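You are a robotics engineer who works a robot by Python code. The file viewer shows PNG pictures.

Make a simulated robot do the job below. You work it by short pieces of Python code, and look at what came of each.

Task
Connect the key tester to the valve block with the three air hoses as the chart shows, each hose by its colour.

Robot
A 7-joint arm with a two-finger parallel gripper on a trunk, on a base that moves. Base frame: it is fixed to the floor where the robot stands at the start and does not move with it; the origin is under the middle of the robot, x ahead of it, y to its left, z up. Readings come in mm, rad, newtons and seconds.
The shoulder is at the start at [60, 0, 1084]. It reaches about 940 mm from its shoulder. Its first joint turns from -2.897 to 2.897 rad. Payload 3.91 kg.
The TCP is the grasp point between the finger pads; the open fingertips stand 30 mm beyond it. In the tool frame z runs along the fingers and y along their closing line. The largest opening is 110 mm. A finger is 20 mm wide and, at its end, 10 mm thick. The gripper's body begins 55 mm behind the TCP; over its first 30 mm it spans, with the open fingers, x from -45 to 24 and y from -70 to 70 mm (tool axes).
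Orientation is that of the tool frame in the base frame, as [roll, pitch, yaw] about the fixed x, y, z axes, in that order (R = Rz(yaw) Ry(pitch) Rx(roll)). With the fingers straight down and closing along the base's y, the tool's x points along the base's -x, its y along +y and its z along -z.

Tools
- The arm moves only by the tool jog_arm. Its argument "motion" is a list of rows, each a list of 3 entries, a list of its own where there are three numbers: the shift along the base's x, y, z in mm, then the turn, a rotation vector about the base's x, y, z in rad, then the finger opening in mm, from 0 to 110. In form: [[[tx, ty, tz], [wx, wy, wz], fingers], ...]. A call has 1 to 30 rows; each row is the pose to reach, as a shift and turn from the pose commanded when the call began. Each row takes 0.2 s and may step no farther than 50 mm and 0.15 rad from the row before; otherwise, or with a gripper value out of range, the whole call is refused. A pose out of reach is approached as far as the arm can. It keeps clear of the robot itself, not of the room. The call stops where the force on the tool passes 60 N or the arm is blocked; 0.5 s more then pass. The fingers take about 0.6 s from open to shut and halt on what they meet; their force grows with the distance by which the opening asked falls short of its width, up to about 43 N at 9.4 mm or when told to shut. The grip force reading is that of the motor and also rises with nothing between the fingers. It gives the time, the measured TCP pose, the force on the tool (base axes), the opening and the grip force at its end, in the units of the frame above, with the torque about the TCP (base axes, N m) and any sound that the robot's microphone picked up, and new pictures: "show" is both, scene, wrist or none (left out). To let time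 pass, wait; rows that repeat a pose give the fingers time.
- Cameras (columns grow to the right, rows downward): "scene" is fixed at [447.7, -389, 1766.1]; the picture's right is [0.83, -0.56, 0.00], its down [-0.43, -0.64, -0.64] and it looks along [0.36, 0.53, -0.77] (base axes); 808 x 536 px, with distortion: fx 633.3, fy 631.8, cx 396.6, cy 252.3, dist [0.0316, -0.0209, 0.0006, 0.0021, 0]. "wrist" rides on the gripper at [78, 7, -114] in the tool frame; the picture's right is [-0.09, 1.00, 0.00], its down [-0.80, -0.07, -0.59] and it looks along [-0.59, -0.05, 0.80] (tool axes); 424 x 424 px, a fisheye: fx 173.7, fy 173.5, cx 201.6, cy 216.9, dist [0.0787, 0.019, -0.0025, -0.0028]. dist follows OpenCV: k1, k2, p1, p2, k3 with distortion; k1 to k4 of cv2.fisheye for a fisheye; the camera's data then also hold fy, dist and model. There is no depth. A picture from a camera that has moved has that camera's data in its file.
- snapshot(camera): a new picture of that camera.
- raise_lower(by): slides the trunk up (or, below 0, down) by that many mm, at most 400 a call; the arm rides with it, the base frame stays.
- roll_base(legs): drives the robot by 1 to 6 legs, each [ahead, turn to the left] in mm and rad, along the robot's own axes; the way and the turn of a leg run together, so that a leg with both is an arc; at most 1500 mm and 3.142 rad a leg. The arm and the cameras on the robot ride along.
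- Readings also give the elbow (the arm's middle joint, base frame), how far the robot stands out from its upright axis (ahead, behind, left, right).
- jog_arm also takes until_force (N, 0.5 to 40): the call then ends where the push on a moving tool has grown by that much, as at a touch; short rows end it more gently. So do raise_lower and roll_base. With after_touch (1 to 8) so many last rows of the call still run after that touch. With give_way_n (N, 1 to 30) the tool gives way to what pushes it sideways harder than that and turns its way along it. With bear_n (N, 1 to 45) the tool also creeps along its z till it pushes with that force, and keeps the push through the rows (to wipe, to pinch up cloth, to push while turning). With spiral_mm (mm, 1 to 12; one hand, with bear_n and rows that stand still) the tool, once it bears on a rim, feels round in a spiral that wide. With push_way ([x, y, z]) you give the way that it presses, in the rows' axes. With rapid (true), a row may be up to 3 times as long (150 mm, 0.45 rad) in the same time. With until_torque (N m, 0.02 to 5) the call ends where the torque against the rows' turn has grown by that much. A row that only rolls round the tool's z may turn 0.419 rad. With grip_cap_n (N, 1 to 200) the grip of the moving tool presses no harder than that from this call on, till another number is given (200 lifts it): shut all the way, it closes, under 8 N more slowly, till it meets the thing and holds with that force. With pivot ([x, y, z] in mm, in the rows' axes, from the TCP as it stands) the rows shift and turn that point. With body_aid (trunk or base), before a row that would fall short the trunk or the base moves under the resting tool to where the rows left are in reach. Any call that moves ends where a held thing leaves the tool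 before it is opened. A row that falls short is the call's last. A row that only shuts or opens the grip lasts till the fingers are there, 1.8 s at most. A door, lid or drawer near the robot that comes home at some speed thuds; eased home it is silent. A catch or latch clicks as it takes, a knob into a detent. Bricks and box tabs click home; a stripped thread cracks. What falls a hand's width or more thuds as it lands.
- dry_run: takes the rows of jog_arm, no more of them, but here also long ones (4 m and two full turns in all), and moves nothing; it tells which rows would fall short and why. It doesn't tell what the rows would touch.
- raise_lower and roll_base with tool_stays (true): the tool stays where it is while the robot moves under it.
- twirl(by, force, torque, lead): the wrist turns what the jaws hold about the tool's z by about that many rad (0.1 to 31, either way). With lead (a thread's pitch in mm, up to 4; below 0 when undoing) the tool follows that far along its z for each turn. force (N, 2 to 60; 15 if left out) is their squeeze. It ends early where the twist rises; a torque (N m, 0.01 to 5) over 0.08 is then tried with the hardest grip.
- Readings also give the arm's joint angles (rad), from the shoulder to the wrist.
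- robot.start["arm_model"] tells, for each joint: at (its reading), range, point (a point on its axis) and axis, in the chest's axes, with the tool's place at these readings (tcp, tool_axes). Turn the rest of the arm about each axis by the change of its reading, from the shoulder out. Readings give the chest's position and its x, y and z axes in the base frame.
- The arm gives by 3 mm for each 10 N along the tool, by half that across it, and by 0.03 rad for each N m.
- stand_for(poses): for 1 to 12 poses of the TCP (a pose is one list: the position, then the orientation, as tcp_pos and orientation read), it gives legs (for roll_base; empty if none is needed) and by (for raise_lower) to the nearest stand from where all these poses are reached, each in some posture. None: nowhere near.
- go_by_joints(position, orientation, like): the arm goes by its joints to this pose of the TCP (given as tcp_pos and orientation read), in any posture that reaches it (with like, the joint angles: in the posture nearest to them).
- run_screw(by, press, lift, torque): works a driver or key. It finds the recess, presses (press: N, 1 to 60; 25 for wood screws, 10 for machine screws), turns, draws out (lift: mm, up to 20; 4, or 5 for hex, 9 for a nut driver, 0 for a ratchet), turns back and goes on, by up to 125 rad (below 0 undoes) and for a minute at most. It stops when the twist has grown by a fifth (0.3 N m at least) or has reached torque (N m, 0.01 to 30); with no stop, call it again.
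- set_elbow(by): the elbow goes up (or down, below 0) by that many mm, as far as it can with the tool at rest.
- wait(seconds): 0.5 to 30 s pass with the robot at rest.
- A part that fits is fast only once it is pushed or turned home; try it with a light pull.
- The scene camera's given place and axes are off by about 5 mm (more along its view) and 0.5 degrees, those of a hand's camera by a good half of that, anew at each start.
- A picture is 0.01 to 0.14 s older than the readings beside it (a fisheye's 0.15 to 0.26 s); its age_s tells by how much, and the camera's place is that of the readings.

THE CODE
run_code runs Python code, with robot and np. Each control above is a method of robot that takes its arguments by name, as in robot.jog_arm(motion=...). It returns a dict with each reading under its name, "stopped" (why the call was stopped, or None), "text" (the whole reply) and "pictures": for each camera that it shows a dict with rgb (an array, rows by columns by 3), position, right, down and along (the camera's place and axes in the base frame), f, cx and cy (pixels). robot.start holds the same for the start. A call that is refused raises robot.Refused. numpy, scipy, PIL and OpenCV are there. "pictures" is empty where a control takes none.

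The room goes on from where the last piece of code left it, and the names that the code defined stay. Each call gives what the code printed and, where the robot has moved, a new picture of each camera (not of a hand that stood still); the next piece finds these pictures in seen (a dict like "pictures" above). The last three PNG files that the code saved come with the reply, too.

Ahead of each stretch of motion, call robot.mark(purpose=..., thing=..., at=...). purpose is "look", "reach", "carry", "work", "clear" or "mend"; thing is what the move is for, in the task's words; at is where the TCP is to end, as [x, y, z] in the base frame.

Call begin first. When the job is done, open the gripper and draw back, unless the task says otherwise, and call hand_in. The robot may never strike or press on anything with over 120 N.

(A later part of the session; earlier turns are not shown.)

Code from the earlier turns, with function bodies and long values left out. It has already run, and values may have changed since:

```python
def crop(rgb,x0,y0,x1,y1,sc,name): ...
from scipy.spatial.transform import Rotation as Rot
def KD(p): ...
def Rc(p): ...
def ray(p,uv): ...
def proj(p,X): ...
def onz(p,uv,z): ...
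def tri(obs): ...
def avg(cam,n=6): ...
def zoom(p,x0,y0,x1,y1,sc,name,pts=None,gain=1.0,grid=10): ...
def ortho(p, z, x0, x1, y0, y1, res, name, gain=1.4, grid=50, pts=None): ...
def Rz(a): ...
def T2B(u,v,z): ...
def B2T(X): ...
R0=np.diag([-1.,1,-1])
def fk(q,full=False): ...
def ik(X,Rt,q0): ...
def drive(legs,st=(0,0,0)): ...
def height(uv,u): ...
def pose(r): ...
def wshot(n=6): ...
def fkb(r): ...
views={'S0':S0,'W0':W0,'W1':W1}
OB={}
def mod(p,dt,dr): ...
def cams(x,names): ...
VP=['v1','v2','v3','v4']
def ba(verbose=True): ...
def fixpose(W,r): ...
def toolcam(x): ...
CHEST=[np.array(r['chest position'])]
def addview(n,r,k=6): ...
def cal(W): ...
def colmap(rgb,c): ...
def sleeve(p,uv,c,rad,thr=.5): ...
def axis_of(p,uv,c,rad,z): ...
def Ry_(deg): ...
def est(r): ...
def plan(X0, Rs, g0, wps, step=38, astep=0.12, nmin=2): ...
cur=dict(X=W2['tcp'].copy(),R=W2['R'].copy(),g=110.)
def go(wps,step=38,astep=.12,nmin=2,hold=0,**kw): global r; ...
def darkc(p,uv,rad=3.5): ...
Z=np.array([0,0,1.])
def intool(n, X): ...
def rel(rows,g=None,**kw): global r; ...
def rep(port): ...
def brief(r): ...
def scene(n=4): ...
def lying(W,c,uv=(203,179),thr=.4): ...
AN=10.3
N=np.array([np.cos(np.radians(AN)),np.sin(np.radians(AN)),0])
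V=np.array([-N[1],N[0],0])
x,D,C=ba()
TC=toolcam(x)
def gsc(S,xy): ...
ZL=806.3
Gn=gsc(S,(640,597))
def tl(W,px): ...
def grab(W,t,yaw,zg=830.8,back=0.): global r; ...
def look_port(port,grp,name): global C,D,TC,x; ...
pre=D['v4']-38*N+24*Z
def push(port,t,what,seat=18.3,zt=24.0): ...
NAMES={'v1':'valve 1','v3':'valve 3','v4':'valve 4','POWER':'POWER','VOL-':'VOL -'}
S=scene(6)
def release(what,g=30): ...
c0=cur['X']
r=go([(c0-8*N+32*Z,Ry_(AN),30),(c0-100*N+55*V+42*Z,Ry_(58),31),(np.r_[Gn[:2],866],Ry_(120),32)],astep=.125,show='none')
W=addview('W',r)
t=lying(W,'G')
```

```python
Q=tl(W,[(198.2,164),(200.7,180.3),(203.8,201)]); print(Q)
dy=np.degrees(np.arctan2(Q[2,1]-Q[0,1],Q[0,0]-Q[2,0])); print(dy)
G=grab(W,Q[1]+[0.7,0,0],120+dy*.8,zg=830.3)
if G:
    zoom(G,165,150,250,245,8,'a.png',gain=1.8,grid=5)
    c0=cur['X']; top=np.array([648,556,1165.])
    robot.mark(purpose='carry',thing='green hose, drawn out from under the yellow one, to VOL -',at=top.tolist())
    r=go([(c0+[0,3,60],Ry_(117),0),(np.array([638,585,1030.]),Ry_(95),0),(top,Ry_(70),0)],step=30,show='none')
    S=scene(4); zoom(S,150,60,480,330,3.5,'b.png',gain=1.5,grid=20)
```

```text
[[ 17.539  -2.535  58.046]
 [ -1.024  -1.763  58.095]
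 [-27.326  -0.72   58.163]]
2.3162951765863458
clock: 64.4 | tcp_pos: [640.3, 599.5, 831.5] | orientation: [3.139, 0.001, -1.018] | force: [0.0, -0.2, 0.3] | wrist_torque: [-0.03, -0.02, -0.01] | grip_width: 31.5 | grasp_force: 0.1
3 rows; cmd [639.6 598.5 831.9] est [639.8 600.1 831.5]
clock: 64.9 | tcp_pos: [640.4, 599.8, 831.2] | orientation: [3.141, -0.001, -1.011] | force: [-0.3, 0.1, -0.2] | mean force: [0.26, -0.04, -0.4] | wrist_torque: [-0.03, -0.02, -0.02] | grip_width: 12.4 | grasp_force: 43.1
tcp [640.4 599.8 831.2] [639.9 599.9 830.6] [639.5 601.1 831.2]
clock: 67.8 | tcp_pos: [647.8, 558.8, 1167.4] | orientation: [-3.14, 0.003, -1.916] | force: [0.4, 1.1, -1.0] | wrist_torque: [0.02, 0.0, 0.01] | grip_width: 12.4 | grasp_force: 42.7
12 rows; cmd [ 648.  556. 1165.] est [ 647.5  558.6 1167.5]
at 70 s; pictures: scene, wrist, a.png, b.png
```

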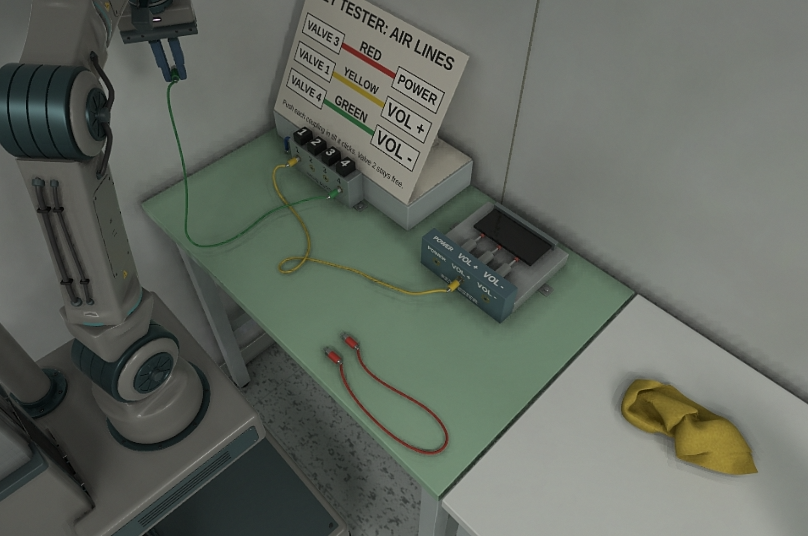

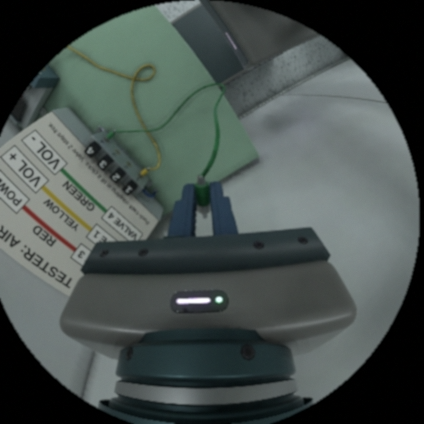

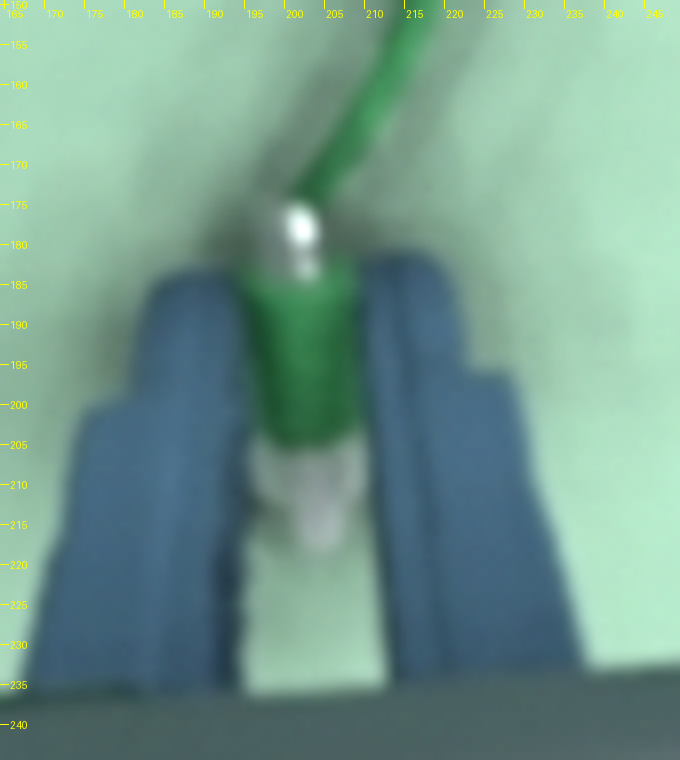

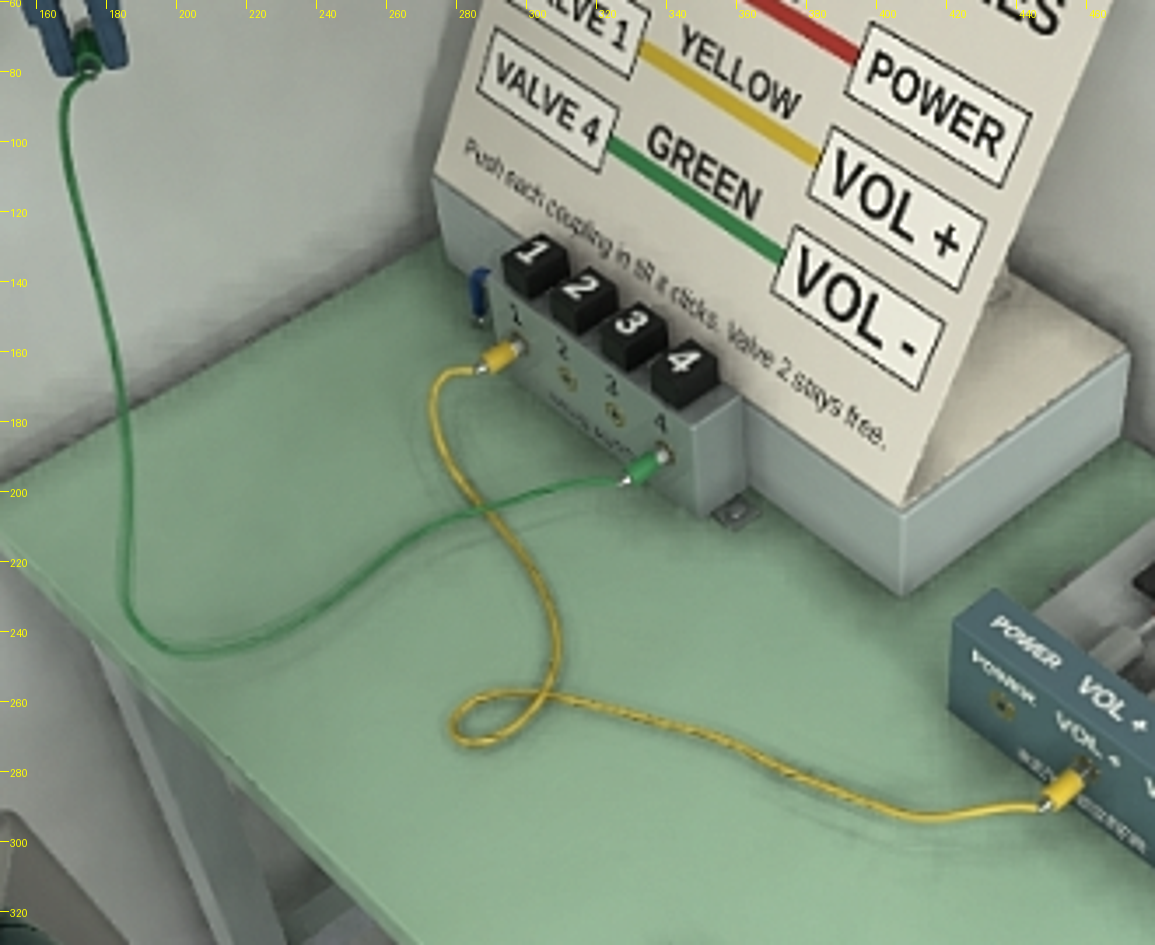

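```python
pre=D['VOL-']-37*N+25*Z
robot.mark(purpose='carry',thing='green hose to VOL -',at=(pre+20*N).round().tolist())
r=go([(T2B(800,220,1100),Ry_(35),0),(T2B(850,-30,945),Ry_(AN+3),0),(pre-22*N+3*V+10*Z,Ry_(AN),0),(pre,Ry_(AN),0)],step=34,show='none')
t=look_port('VOL-',['VOL-','POWER'],'W11')
```

```text
clock: 74.3 | tcp_pos: [909.5, 55.7, 863.6] | orientation: [-3.14, 0.002, -2.962] | force: [-0.4, 0.3, -0.3] | wrist_torque: [-0.02, -0.01, -0.03] | grip_width: 12.4 | grasp_force: 42.6
21 rows; cmd [908.5  55.5 861.8] est [909.9  56.4 863.4]
tcp [909.5  55.7 863.6] [908.9  55.7 860.5] [910.3  57.  863.2]
VOL- [205.371 224.44 ] [205.53  225.895] True
POWER [313.395 215.853] [314.088 216.781] True
VOL- in tool [-36.155   0.048  24.29 ] D [944.772  62.175 837.341]
at 74 s; pictures: scene, wrist, a.png
```

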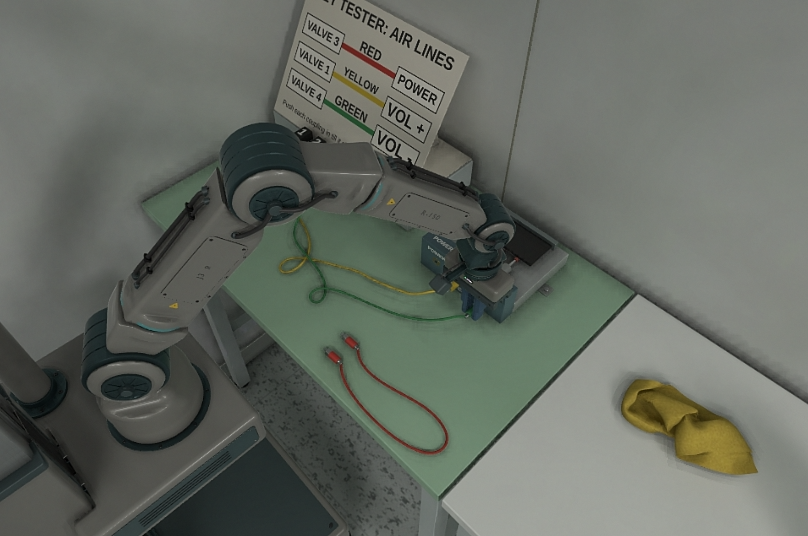

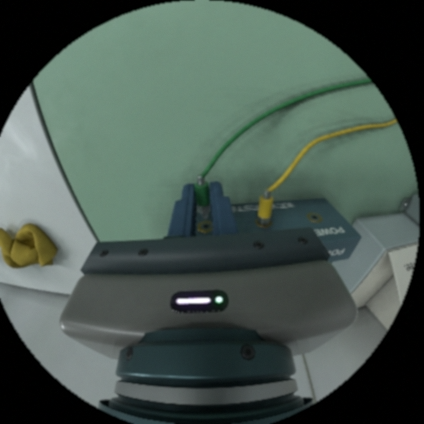

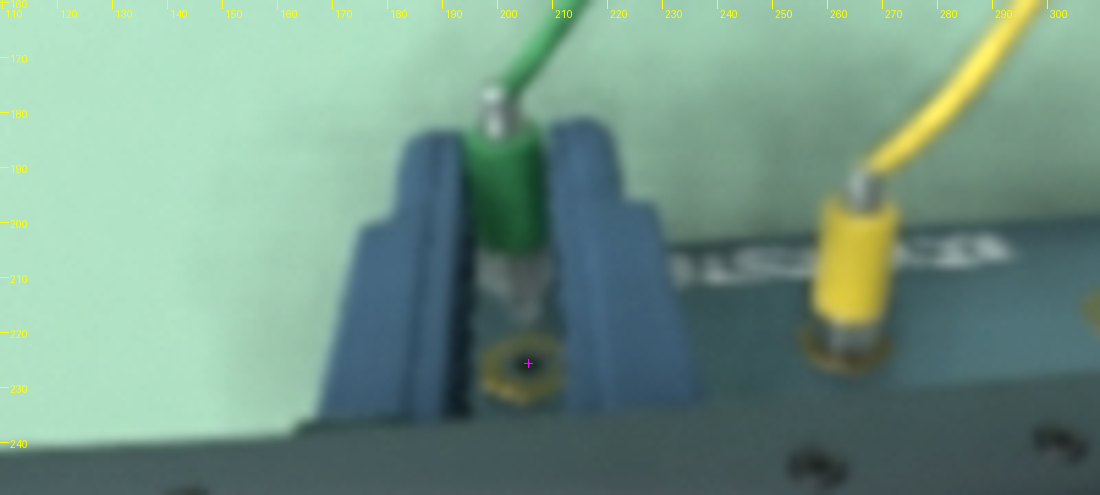

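```python
push('VOL-',t,'green hose',seat=16.8,zt=24.9)
W=addview('W',r); del views['W']; zoom(W,170,165,330,245,6,'b.png',gain=2.0)
S=scene(6); ortho(S,806,600,960,-130,420,0.5,'a.png',gain=1.5,grid=20)
```

```text
clock: 77.0 | tcp_pos: [928.2, 60.3, 862.9] | orientation: [-3.139, -0.014, -2.965] | force: [-4.3, -1.4, 1.6] | wrist_torque: [-0.04, 0.17, -0.01] | grip_width: 12.4 | grasp_force: 43.0 | heard: snap | stopped in row 11: the force on the tool changed by as much as was asked; the commanded pose now lies on the row's line, as far along as the tool got
tcp-port N,V,Z [-16.2   1.3  25.5] force N,V,Z [-4.5 -0.6  1.6]
clock: 77.6 | tcp_pos: [927.7, 58.3, 863.8] | orientation: [-3.14, 0.007, -2.964] | force: [2.7, -0.5, -1.1] | wrist_torque: [0.0, -0.03, -0.01] | grip_width: 12.4 | grasp_force: 42.6
tcp-port N,V,Z [-17.7  -0.4  26.6] force N,V,Z [ 2.6 -1.  -1.1]
tcp [927.7  58.3 863.8] [927.5  60.6 860.5] [927.2  59.  864. ]
at 78 s; pictures: scene, wrist, b.png, a.png
```

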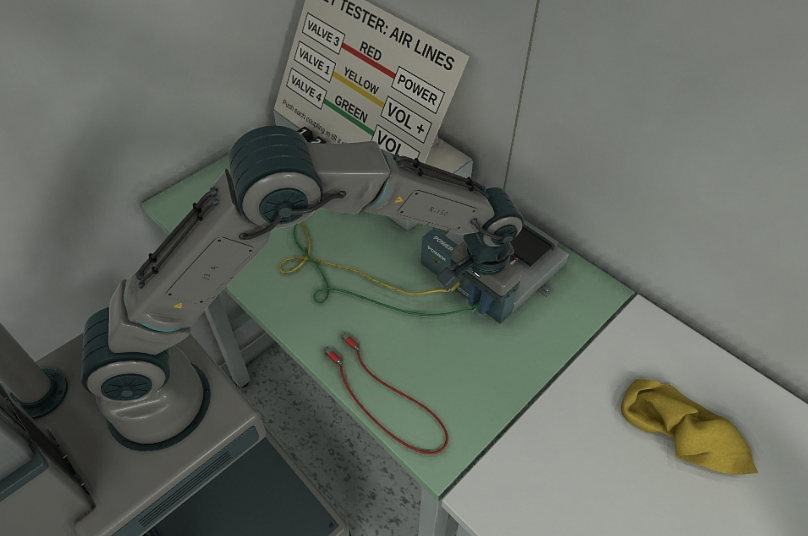

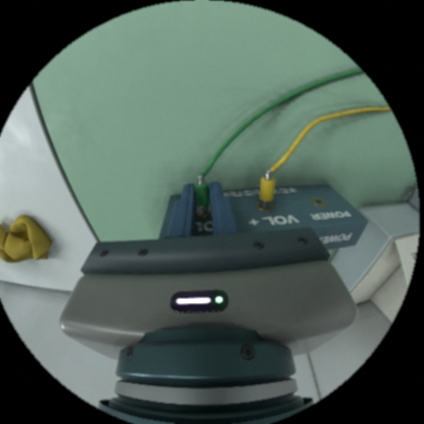

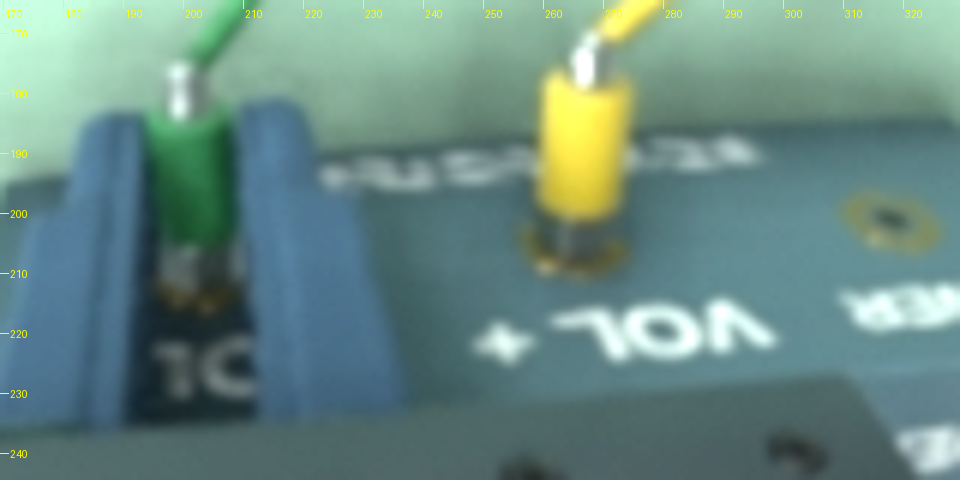

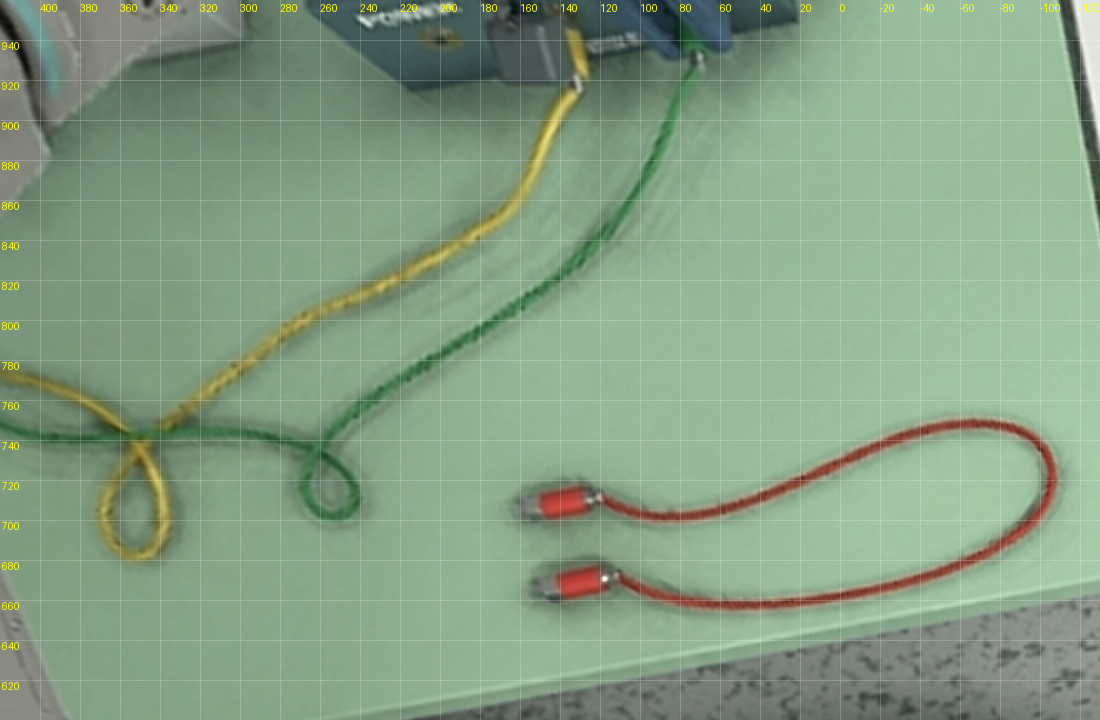

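```python
r=rel([-2.5*N],show='none'); rep('VOL-')
if np.array(r['force'])@N>4.5:
    release('green hose in VOL -')
    Rf=D['Rf']
    robot.mark(purpose='reach',thing='red hose, first coupling',at=[Rf[0].round(),Rf[1].round(),831])
    c0=cur['X']
    r=go([(c0-8*N+32*Z,Ry_(AN),30),(c0-105*N+55*V+42*Z,Ry_(50),31),(np.r_[Rf[:2],866],Ry_(100),32)],astep=.125,show='none')
    W=addview('W',r); del views['W']
    zoom(W,165,140,255,215,11,'a.png',gain=1.3,grid=5)
    t=lying(W,'R')
```

```text
clock: 77.9 | tcp_pos: [927.5, 58.2, 863.7] | orientation: [-3.139, 0.013, -2.961] | force: [6.9, 1.6, -1.5] | wrist_torque: [0.03, -0.14, -0.01] | grip_width: 12.4 | grasp_force: 43.4
tcp-port N,V,Z [-17.7  -0.3  26.2] force N,V,Z [ 7.1  0.3 -1.5]
clock: 79.3 | tcp_pos: [927.6, 58.1, 863.7] | orientation: [-3.141, 0.013, -2.961] | force: [-0.5, 0.5, -0.1] | mean force: [-0.27, 0.0, -0.03] | wrist_torque: [0.01, 0.0, 0.04] | grip_width: 30.6 | grasp_force: 0.0
clock: 83.7 | tcp_pos: [708.4, 138.3, 865.1] | orientation: [-3.135, 0.003, -1.4] | force: [0.6, 0.1, 0.9] | wrist_torque: [-0.03, 0.02, 0.02] | grip_width: 31.3 | grasp_force: 0.1
20 rows; cmd [708.7 138.5 866. ] est [708.6 138.2 865.7]
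tcp [708.4 138.3 865.1] [708.9 138.6 864.8] [708.7 138.  866.4]
sleeve px [204.837 179.179] tool [-0.58   3.068 59.12 ]
at 84 s; pictures: scene, wrist, a.png
```

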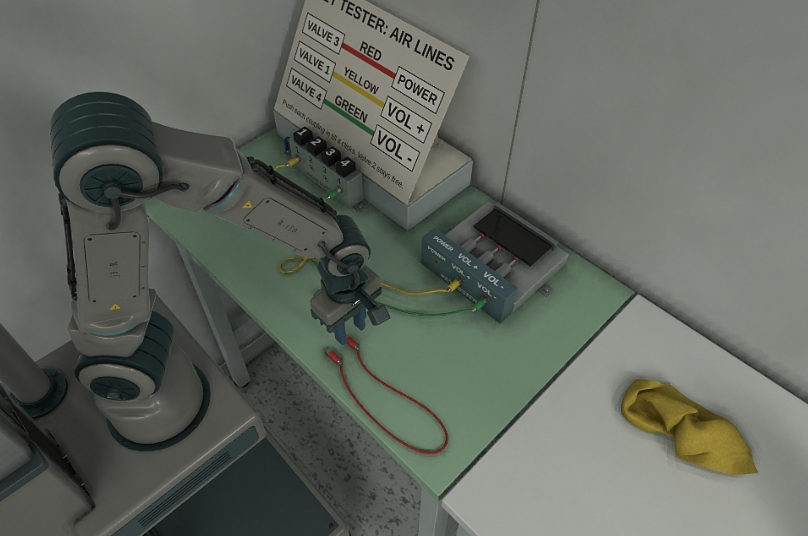

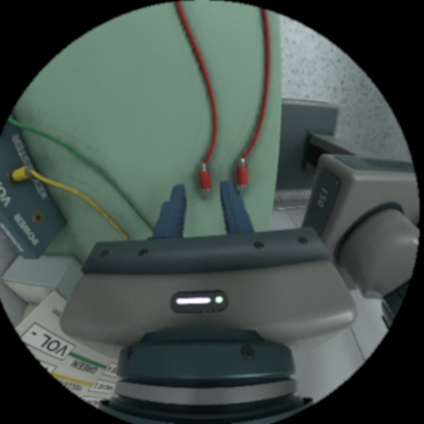

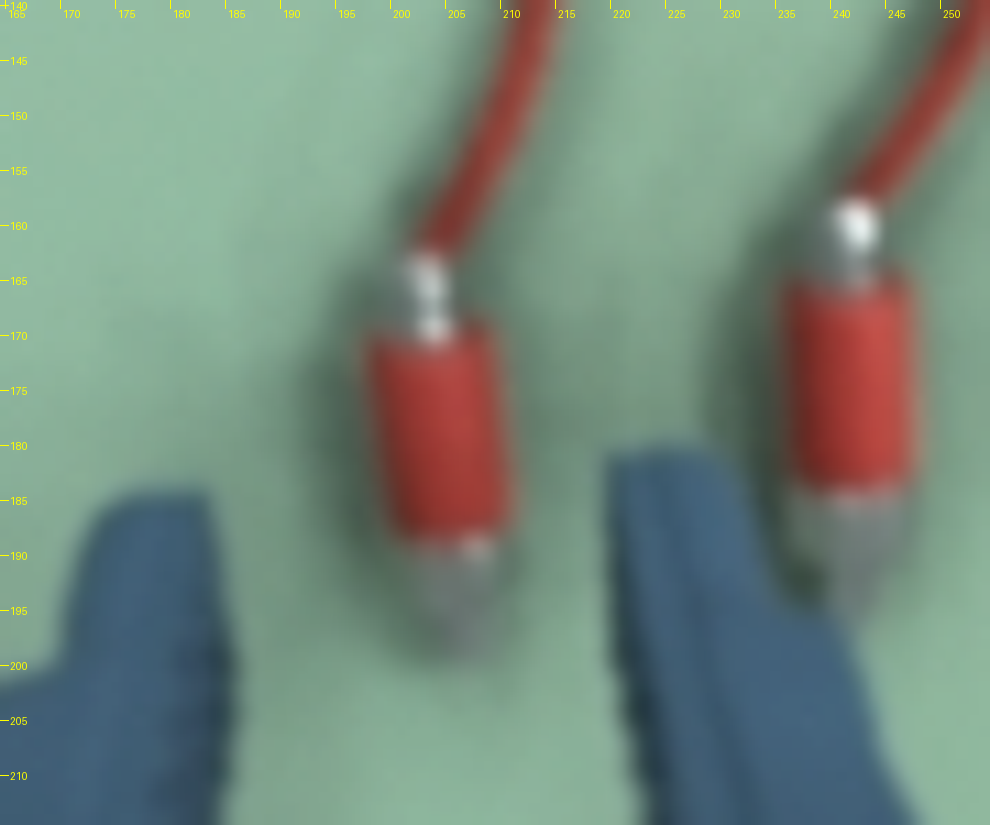

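```python
Q=tl(W,[(202.6,163),(204.6,179.2),(207.3,199.5)]); print(Q)
dy=np.degrees(np.arctan2(Q[2,1]-Q[0,1],Q[0,0]-Q[2,0])); print(dy)
G=grab(W,Q[1]+[0.3,0,0],100+dy*.8,zg=830.8)
if G and 10.5<r['grip_width']<13.5:
    zoom(G,165,150,250,245,8,'b.png',gain=1.8,grid=5); print('grasp z',G['tcp'][2])
    pre=D['POWER']-37*N+24.5*Z
    robot.mark(purpose='carry',thing='red hose to POWER',at=(pre+20*N).round().tolist())
    c0=cur['X']
    r=go([(c0+[5,-2,35],Ry_(94),0),(T2B(810,8,900),Ry_(48),0),(pre-22*N+10*Z,Ry_(AN+4),0),(pre,Ry_(AN),0)],step=30,astep=.125,show='none')
    t=look_port('POWER',['POWER'],'W12')
```

```text
[[ 17.849   2.322  59.057]
 [ -0.582   2.812  59.122]
 [-26.319   3.772  59.211]]
1.8803040553239483
clock: 85.6 | tcp_pos: [704.1, 138.8, 830.7] | orientation: [-3.138, 0.005, -1.368] | force: [0.2, -0.5, -0.7] | wrist_torque: [0.0, 0.0, 0.0] | grip_width: 31.3 | grasp_force: 0.1
3 rows; cmd [706.  138.  831.4] est [704.1 138.3 830.8]
clock: 86.1 | tcp_pos: [704.0, 138.7, 830.6] | orientation: [-3.138, 0.005, -1.368] | force: [-0.8, 0.3, 0.8] | mean force: [0.28, -0.34, 0.1] | wrist_torque: [-0.01, -0.04, -0.01] | grip_width: 11.7 | grasp_force: 43.4
tcp [704.  138.7 830.6] [705.6 138.6 828.9] [704.1 137.8 830.9]
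grasp z 830.1508697550302
clock: 89.8 | tcp_pos: [887.1, 176.2, 860.4] | orientation: [-3.137, 0.007, -2.958] | force: [-0.2, 0.8, -0.9] | wrist_torque: [0.04, -0.03, -0.03] | grip_width: 11.7 | grasp_force: 42.9
16 rows; cmd [887.1 173.8 861.9] est [887.6 176.1 861.3]
tcp [887.1 176.2 860.4] [888.  175.5 860.6] [888.1 176.  862.3]
POWER [203.921 225.767] [204.196 226.353] True
POWER in tool [-36.326  -1.423  23.702] D [923.618 180.575 837.395]
at 92 s; pictures: scene, wrist, b.png, a.png
```

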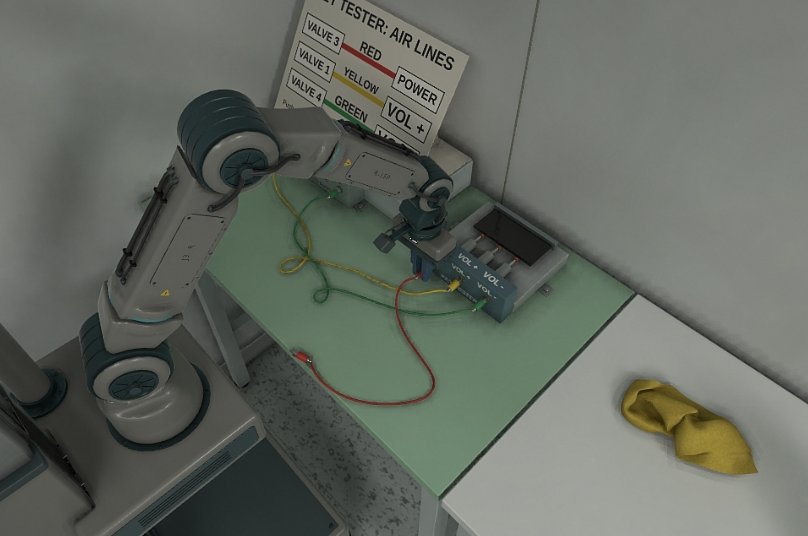

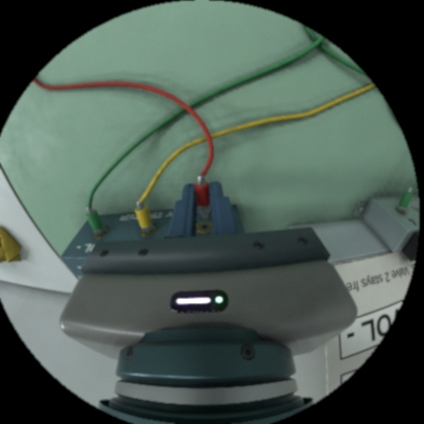

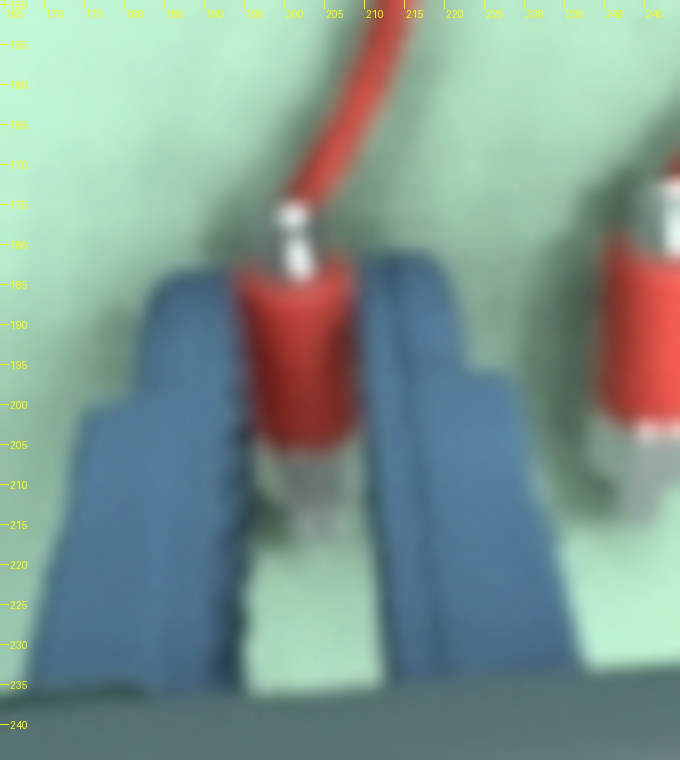

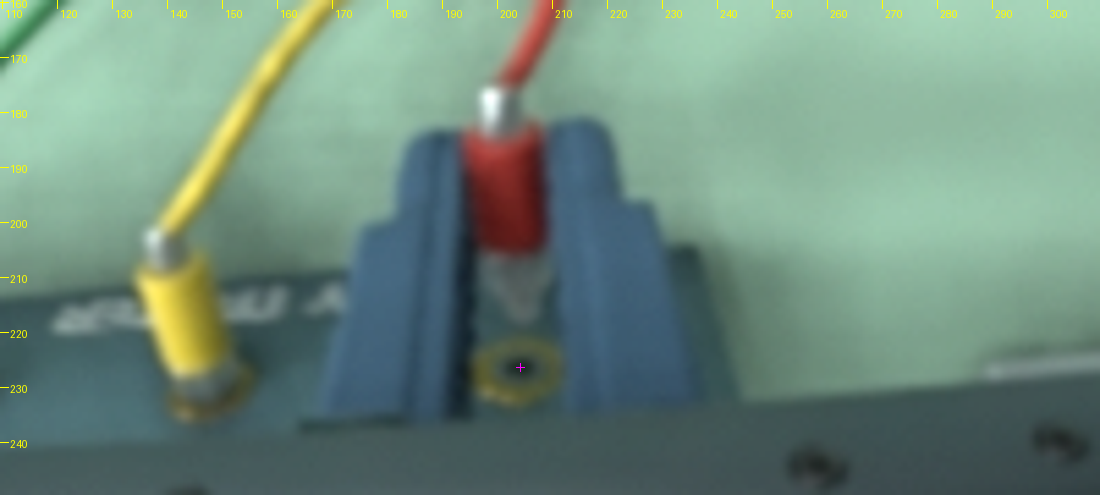

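```python
S=scene(6); ortho(S,800,560,920,-100,300,0.4,'a.png',gain=1.5,grid=20)
c,_=sleeve(S,(302,357),'R',11); Rn=onz(S,c,ZL); print(Rn,B2T(Rn))
zoom(S,275,330,345,400,12,'b.png',gain=1.5)
S_=scene(4); print(sleeve(S_,(302,357),'R',11)[0],c)
```

```text
[623.64  160.809 806.3  ] [642.343  46.709 806.3  ]
[301.669 356.495] [301.677 356.511]
at 92 s; pictures: a.png, b.png
```

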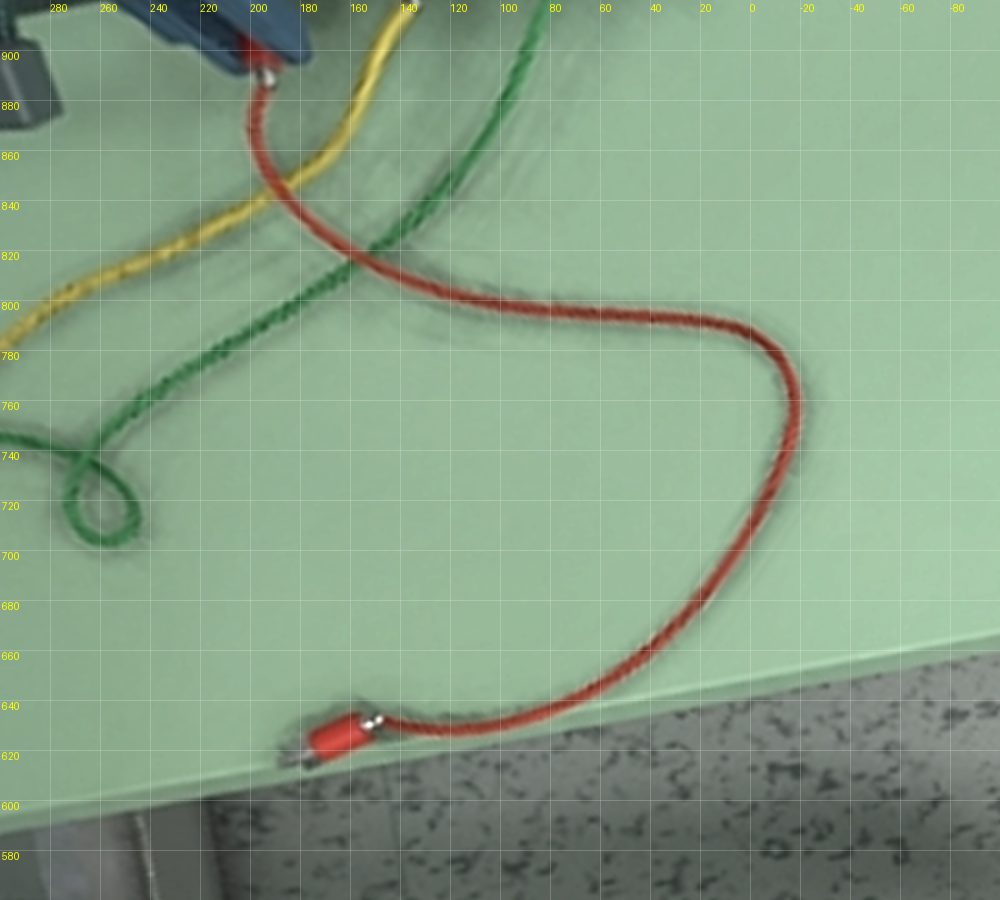

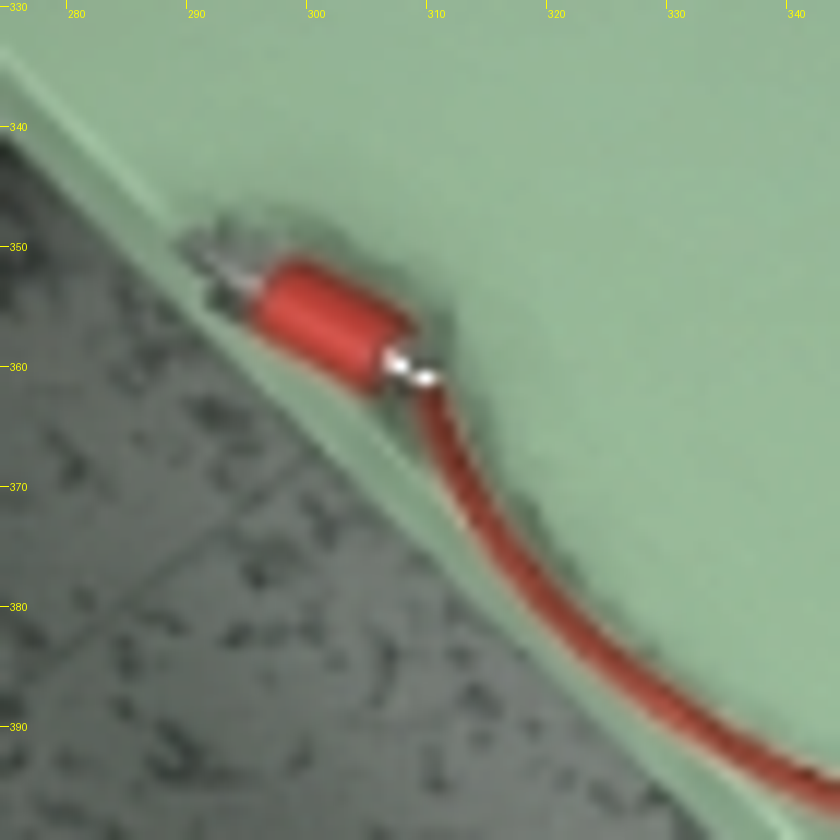

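```python
def freeend():
    S=scene(4); c,_=sleeve(S,proj(S,Rn),'R',11); X=onz(S,c,ZL); print('free end u,v',B2T(X)[:2],'hose corner',); return X,S
robot.mark(purpose='work',thing='red hose into POWER',at=(D['POWER']-17*N+24*Z).round().tolist())
off=(t[1]+0.4)*V-(t[2]-24.2)*Z
r=rel([off*.7+2*N,off+4*N,off+6*N],show='none'); rep('POWER')
Rn,S=freeend()
```

```text
clock: 93.0 | tcp_pos: [892.7, 175.6, 862.4] | orientation: [-3.137, 0.007, -2.956] | force: [-0.1, 0.2, -0.5] | wrist_torque: [0.02, 0.01, 0.0] | grip_width: 11.7 | grasp_force: 43.3
tcp-port N,V,Z [-30.8   0.5  25.1] force N,V,Z [-0.1  0.2 -0.5]
free end u,v [642.693  53.613] hose corner
at 94 s; pictures: scene, wrist
```

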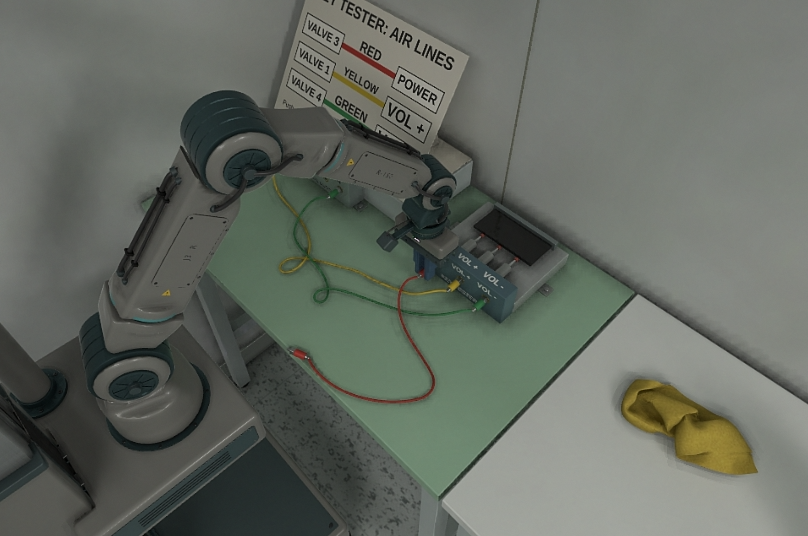

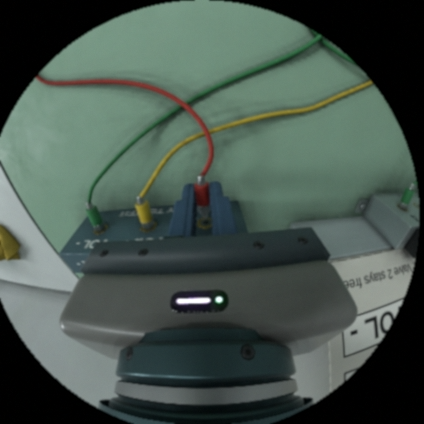

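```python
ortho(S,800,560,920,-100,300,0.5,'b.png',gain=1.5,grid=20)
r=rel([3.5*N,7*N],show='none'); rep('POWER')
Rn,S=freeend(); ortho(S,800,560,920,-100,300,0.5,'a.png',gain=1.5,grid=20)
```

```text
clock: 94.4 | tcp_pos: [898.3, 174.8, 862.6] | orientation: [-3.137, 0.007, -2.956] | force: [-1.7, -1.3, 1.6] | wrist_torque: [0.0, 0.01, -0.04] | grip_width: 11.7 | grasp_force: 43.3
tcp-port N,V,Z [-25.2  -0.3  25.5] force N,V,Z [-1.9 -1.   1.6]
free end u,v [642.676  54.114] hose corner
at 94 s; pictures: scene, wrist, b.png, a.png
```

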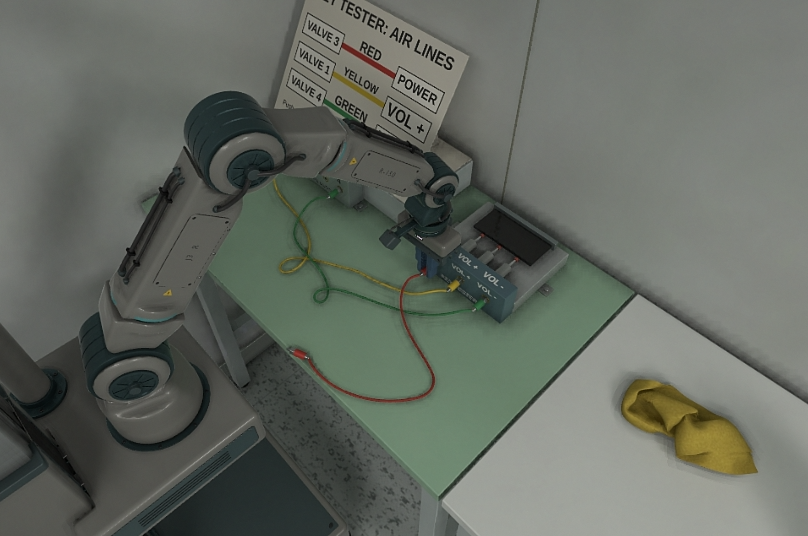

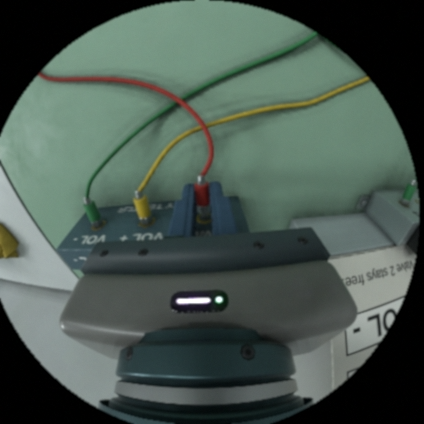

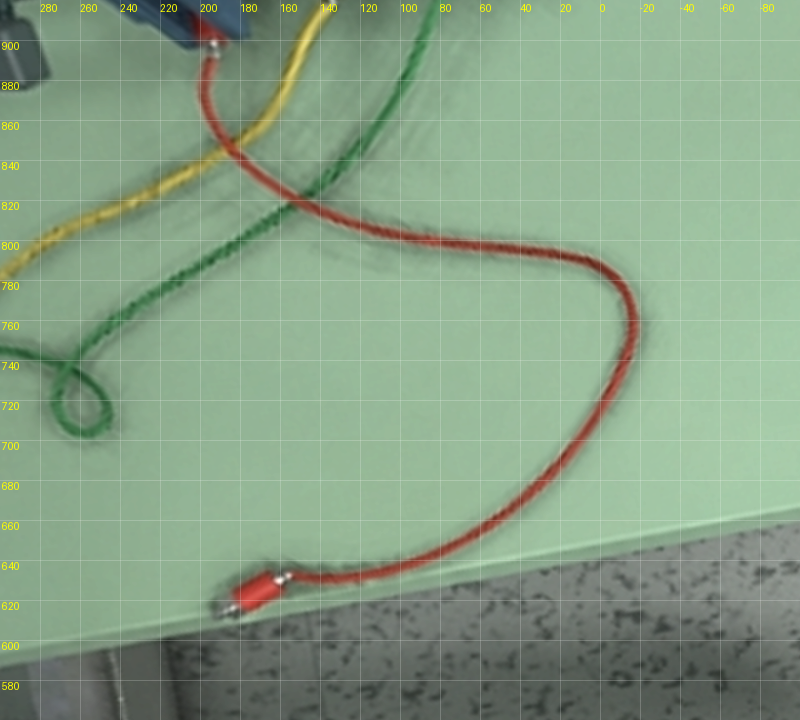

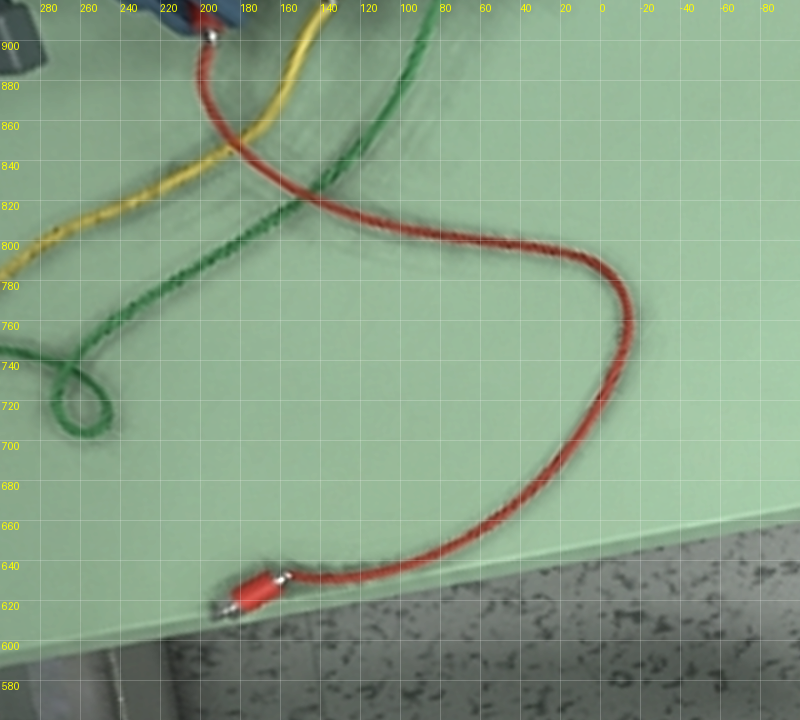

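```python
off=-0.3*V+0.3*Z
r=rel([off+d*N for d in (3,6,9,12,14.5,17,19,21,23)],until_force=20,show='none'); rep('POWER')
if 'snap' in str(r.get('heard','')):
    robot.mark(purpose='work',thing='red hose in POWER, light pull',at=(D['POWER']-19*N+24*Z).round().tolist())
    f=-np.array(r['force'])@N; b=0.5*(max(f,0)+7.5)
    r=rel([-b/2*N,-b*N],show='none'); rep('POWER')
Rn,S=freeend(); ortho(S,806.3,580,680,110,230,0.12,'a.png',gain=1.5,grid=10)
```

```text
clock: 96.4 | tcp_pos: [906.9, 177.4, 862.5] | orientation: [-3.141, -0.012, -2.963] | force: [-7.4, -1.8, 4.2] | wrist_torque: [0.01, 0.11, 0.01] | grip_width: 11.7 | grasp_force: 43.1 | heard: snap | stopped in row 7: the force on the tool changed by as much as was asked; the commanded pose now lies on the row's line, as far along as the tool got
tcp-port N,V,Z [-16.5   0.3  25.6] force N,V,Z [-7.6 -0.4  4.2]
clock: 97.3 | tcp_pos: [904.7, 176.6, 862.8] | orientation: [-3.142, 0.016, -2.96] | force: [7.8, 2.2, 1.4] | wrist_torque: [0.05, -0.24, 0.01] | grip_width: 11.7 | grasp_force: 42.8
tcp-port N,V,Z [-18.8  -0.6  25.5] force N,V,Z [8.1 0.8 1.4]
free end u,v [642.436  55.675] hose corner
at 97 s; pictures: scene, wrist, a.png
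```

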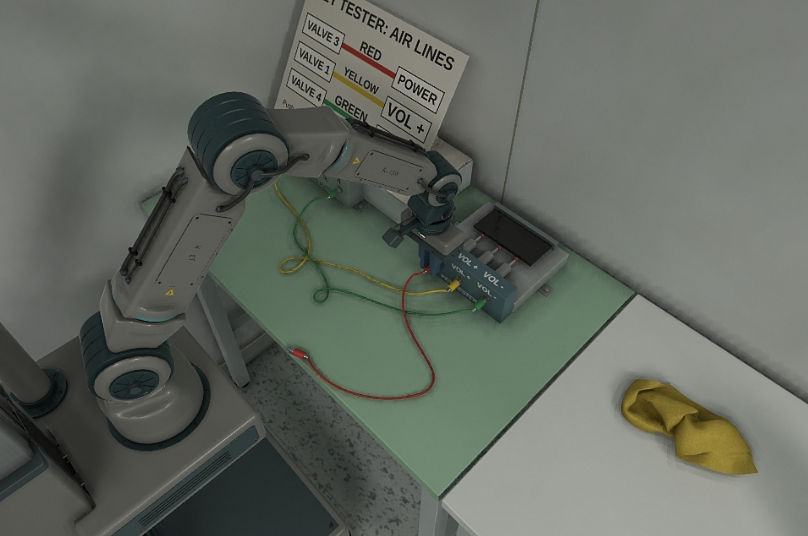

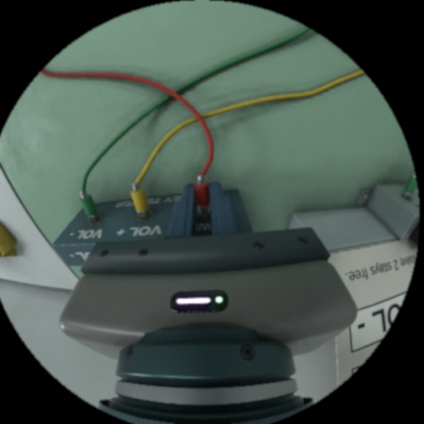

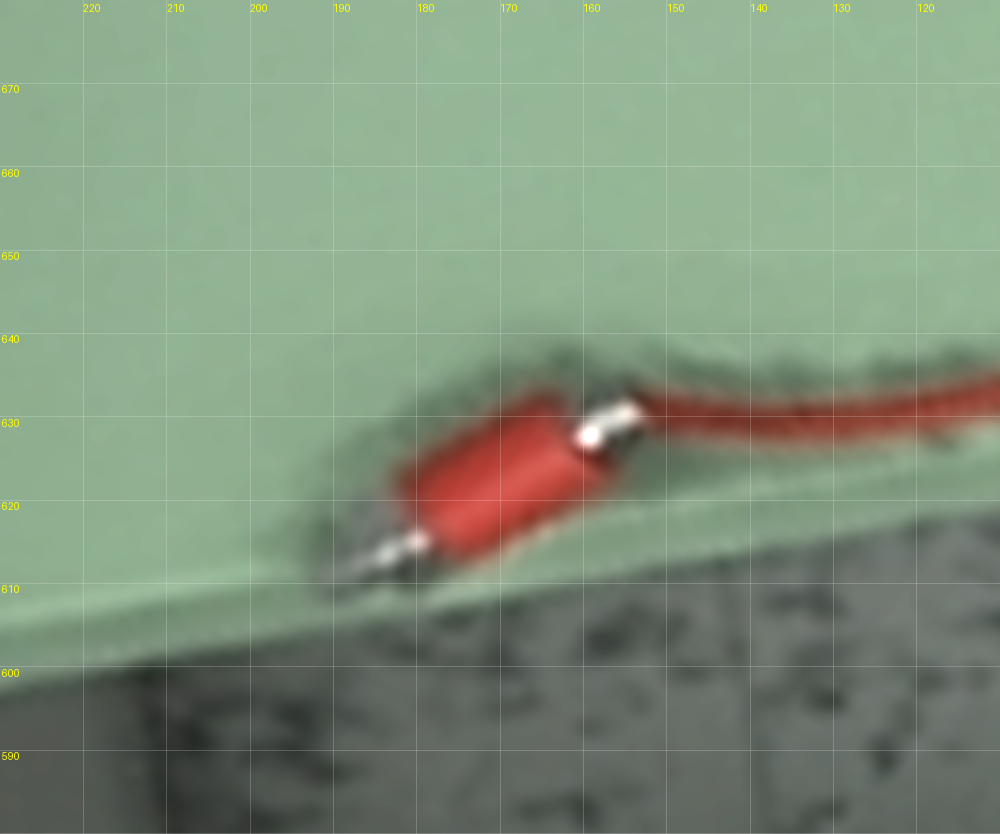

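```python
ch=np.mean(CHEST[-5:],0); Hd=0.1527; print(ch)
q0=np.array([0.2,.2,0,2.3,0,.6,-1.9])
for dz in(0,-60,-90,-120,-150,-180):
    out=[]
    for X,y in((np.r_[Rn[:2],831],118.5),(np.r_[Rn[:2],866],118.5),(D['v3']-15*N+24*Z,AN)):
        q,e=ik(Rz(-Hd)@(X-ch-[0,0,dz]),Rz(np.radians(y)-Hd)@R0,q0 if y>50 else np.array([0,.5,0,1.6,0,1,0])); out.append((q.round(2).tolist(),round(e,1)))
    print(dz,out)
X=est(r)[0]; Rr=pose(r)[1]
def row(p,yaw): return [(np.array(p)-X).tolist(),Rot.from_matrix(Ry_(yaw)@Rr.T).as_rotvec().tolist(),30]
print(robot.dry_run(motion=[row(X+[-8,0,35],AN),row(np.r_[Rn[:2],866],118.5),row(np.r_[Rn[:2],831],118.5)])['text'])
```

```text
[328.82 211.84 964.1 ]
0 [([0.38, 0.11, 0.01, 2.57, -0.0, 0.51, -2.28], np.float64(26.2)), ([0.37, -0.02, 0.0, 2.57, 0.0, 0.62, -2.28], np.float64(16.2)), ([-0.37, 0.58, 0.0, 1.67, -0.0, 0.88, 0.35], np.float64(0.0))]
-60 [([0.37, -0.11, 0.0, 2.57, 0.0, 0.7, -2.28], np.float64(6.8)), ([0.37, -0.21, -0.0, 2.53, -0.0, 0.81, -2.28], np.float64(0.0)), ([-0.37, 0.51, 0.0, 1.61, -0.0, 1.02, 0.35], np.float64(0.0))]
-90 [([0.37, -0.2, -0.0, 2.54, -0.0, 0.79, -2.28], np.float64(0.0)), ([0.37, -0.27, -0.0, 2.48, -0.0, 0.93, -2.28], np.float64(0.0)), ([-0.37, 0.47, 0.0, 1.57, -0.0, 1.09, 0.35], np.float64(0.0))]
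-120 [([0.37, -0.26, -0.0, 2.49, -0.0, 0.91, -2.28], np.float64(0.0)), ([0.37, -0.31, -0.0, 2.42, -0.0, 1.03, -2.28], np.float64(0.0)), ([-0.37, 0.45, 0.0, 1.53, -0.0, 1.17, 0.35], np.float64(0.0))]
-150 [([0.37, -0.31, -0.0, 2.43, -0.0, 1.02, -2.28], np.float64(0.0)), ([0.37, -0.35, -0.0, 2.35, -0.0, 1.14, -2.28], np.float64(0.0)), ([-0.37, 0.43, 0.0, 1.47, -0.0, 1.24, 0.35], np.float64(0.0))]
-180 [([0.37, -0.34, -0.0, 2.36, -0.0, 1.12, -2.28], np.float64(0.0)), ([0.37, -0.37, -0.0, 2.28, -0.0, 1.23, -2.28], np.float64(0.0)), ([-0.37, 0.41, 0.0, 1.41, -0.0, 1.32, 0.35], np.float64(0.0))]
would fall short: row 2, 3 (row 2: joint 4 at its end (1 is at the shoulder); short by 26.0 mm and 0.157 rad; the last pose is in reach with the trunk moved by -100.0 mm; with body_aid the robot looks for a place from which the rows are in reach)
at 97 s; pictures: scene, wrist
```

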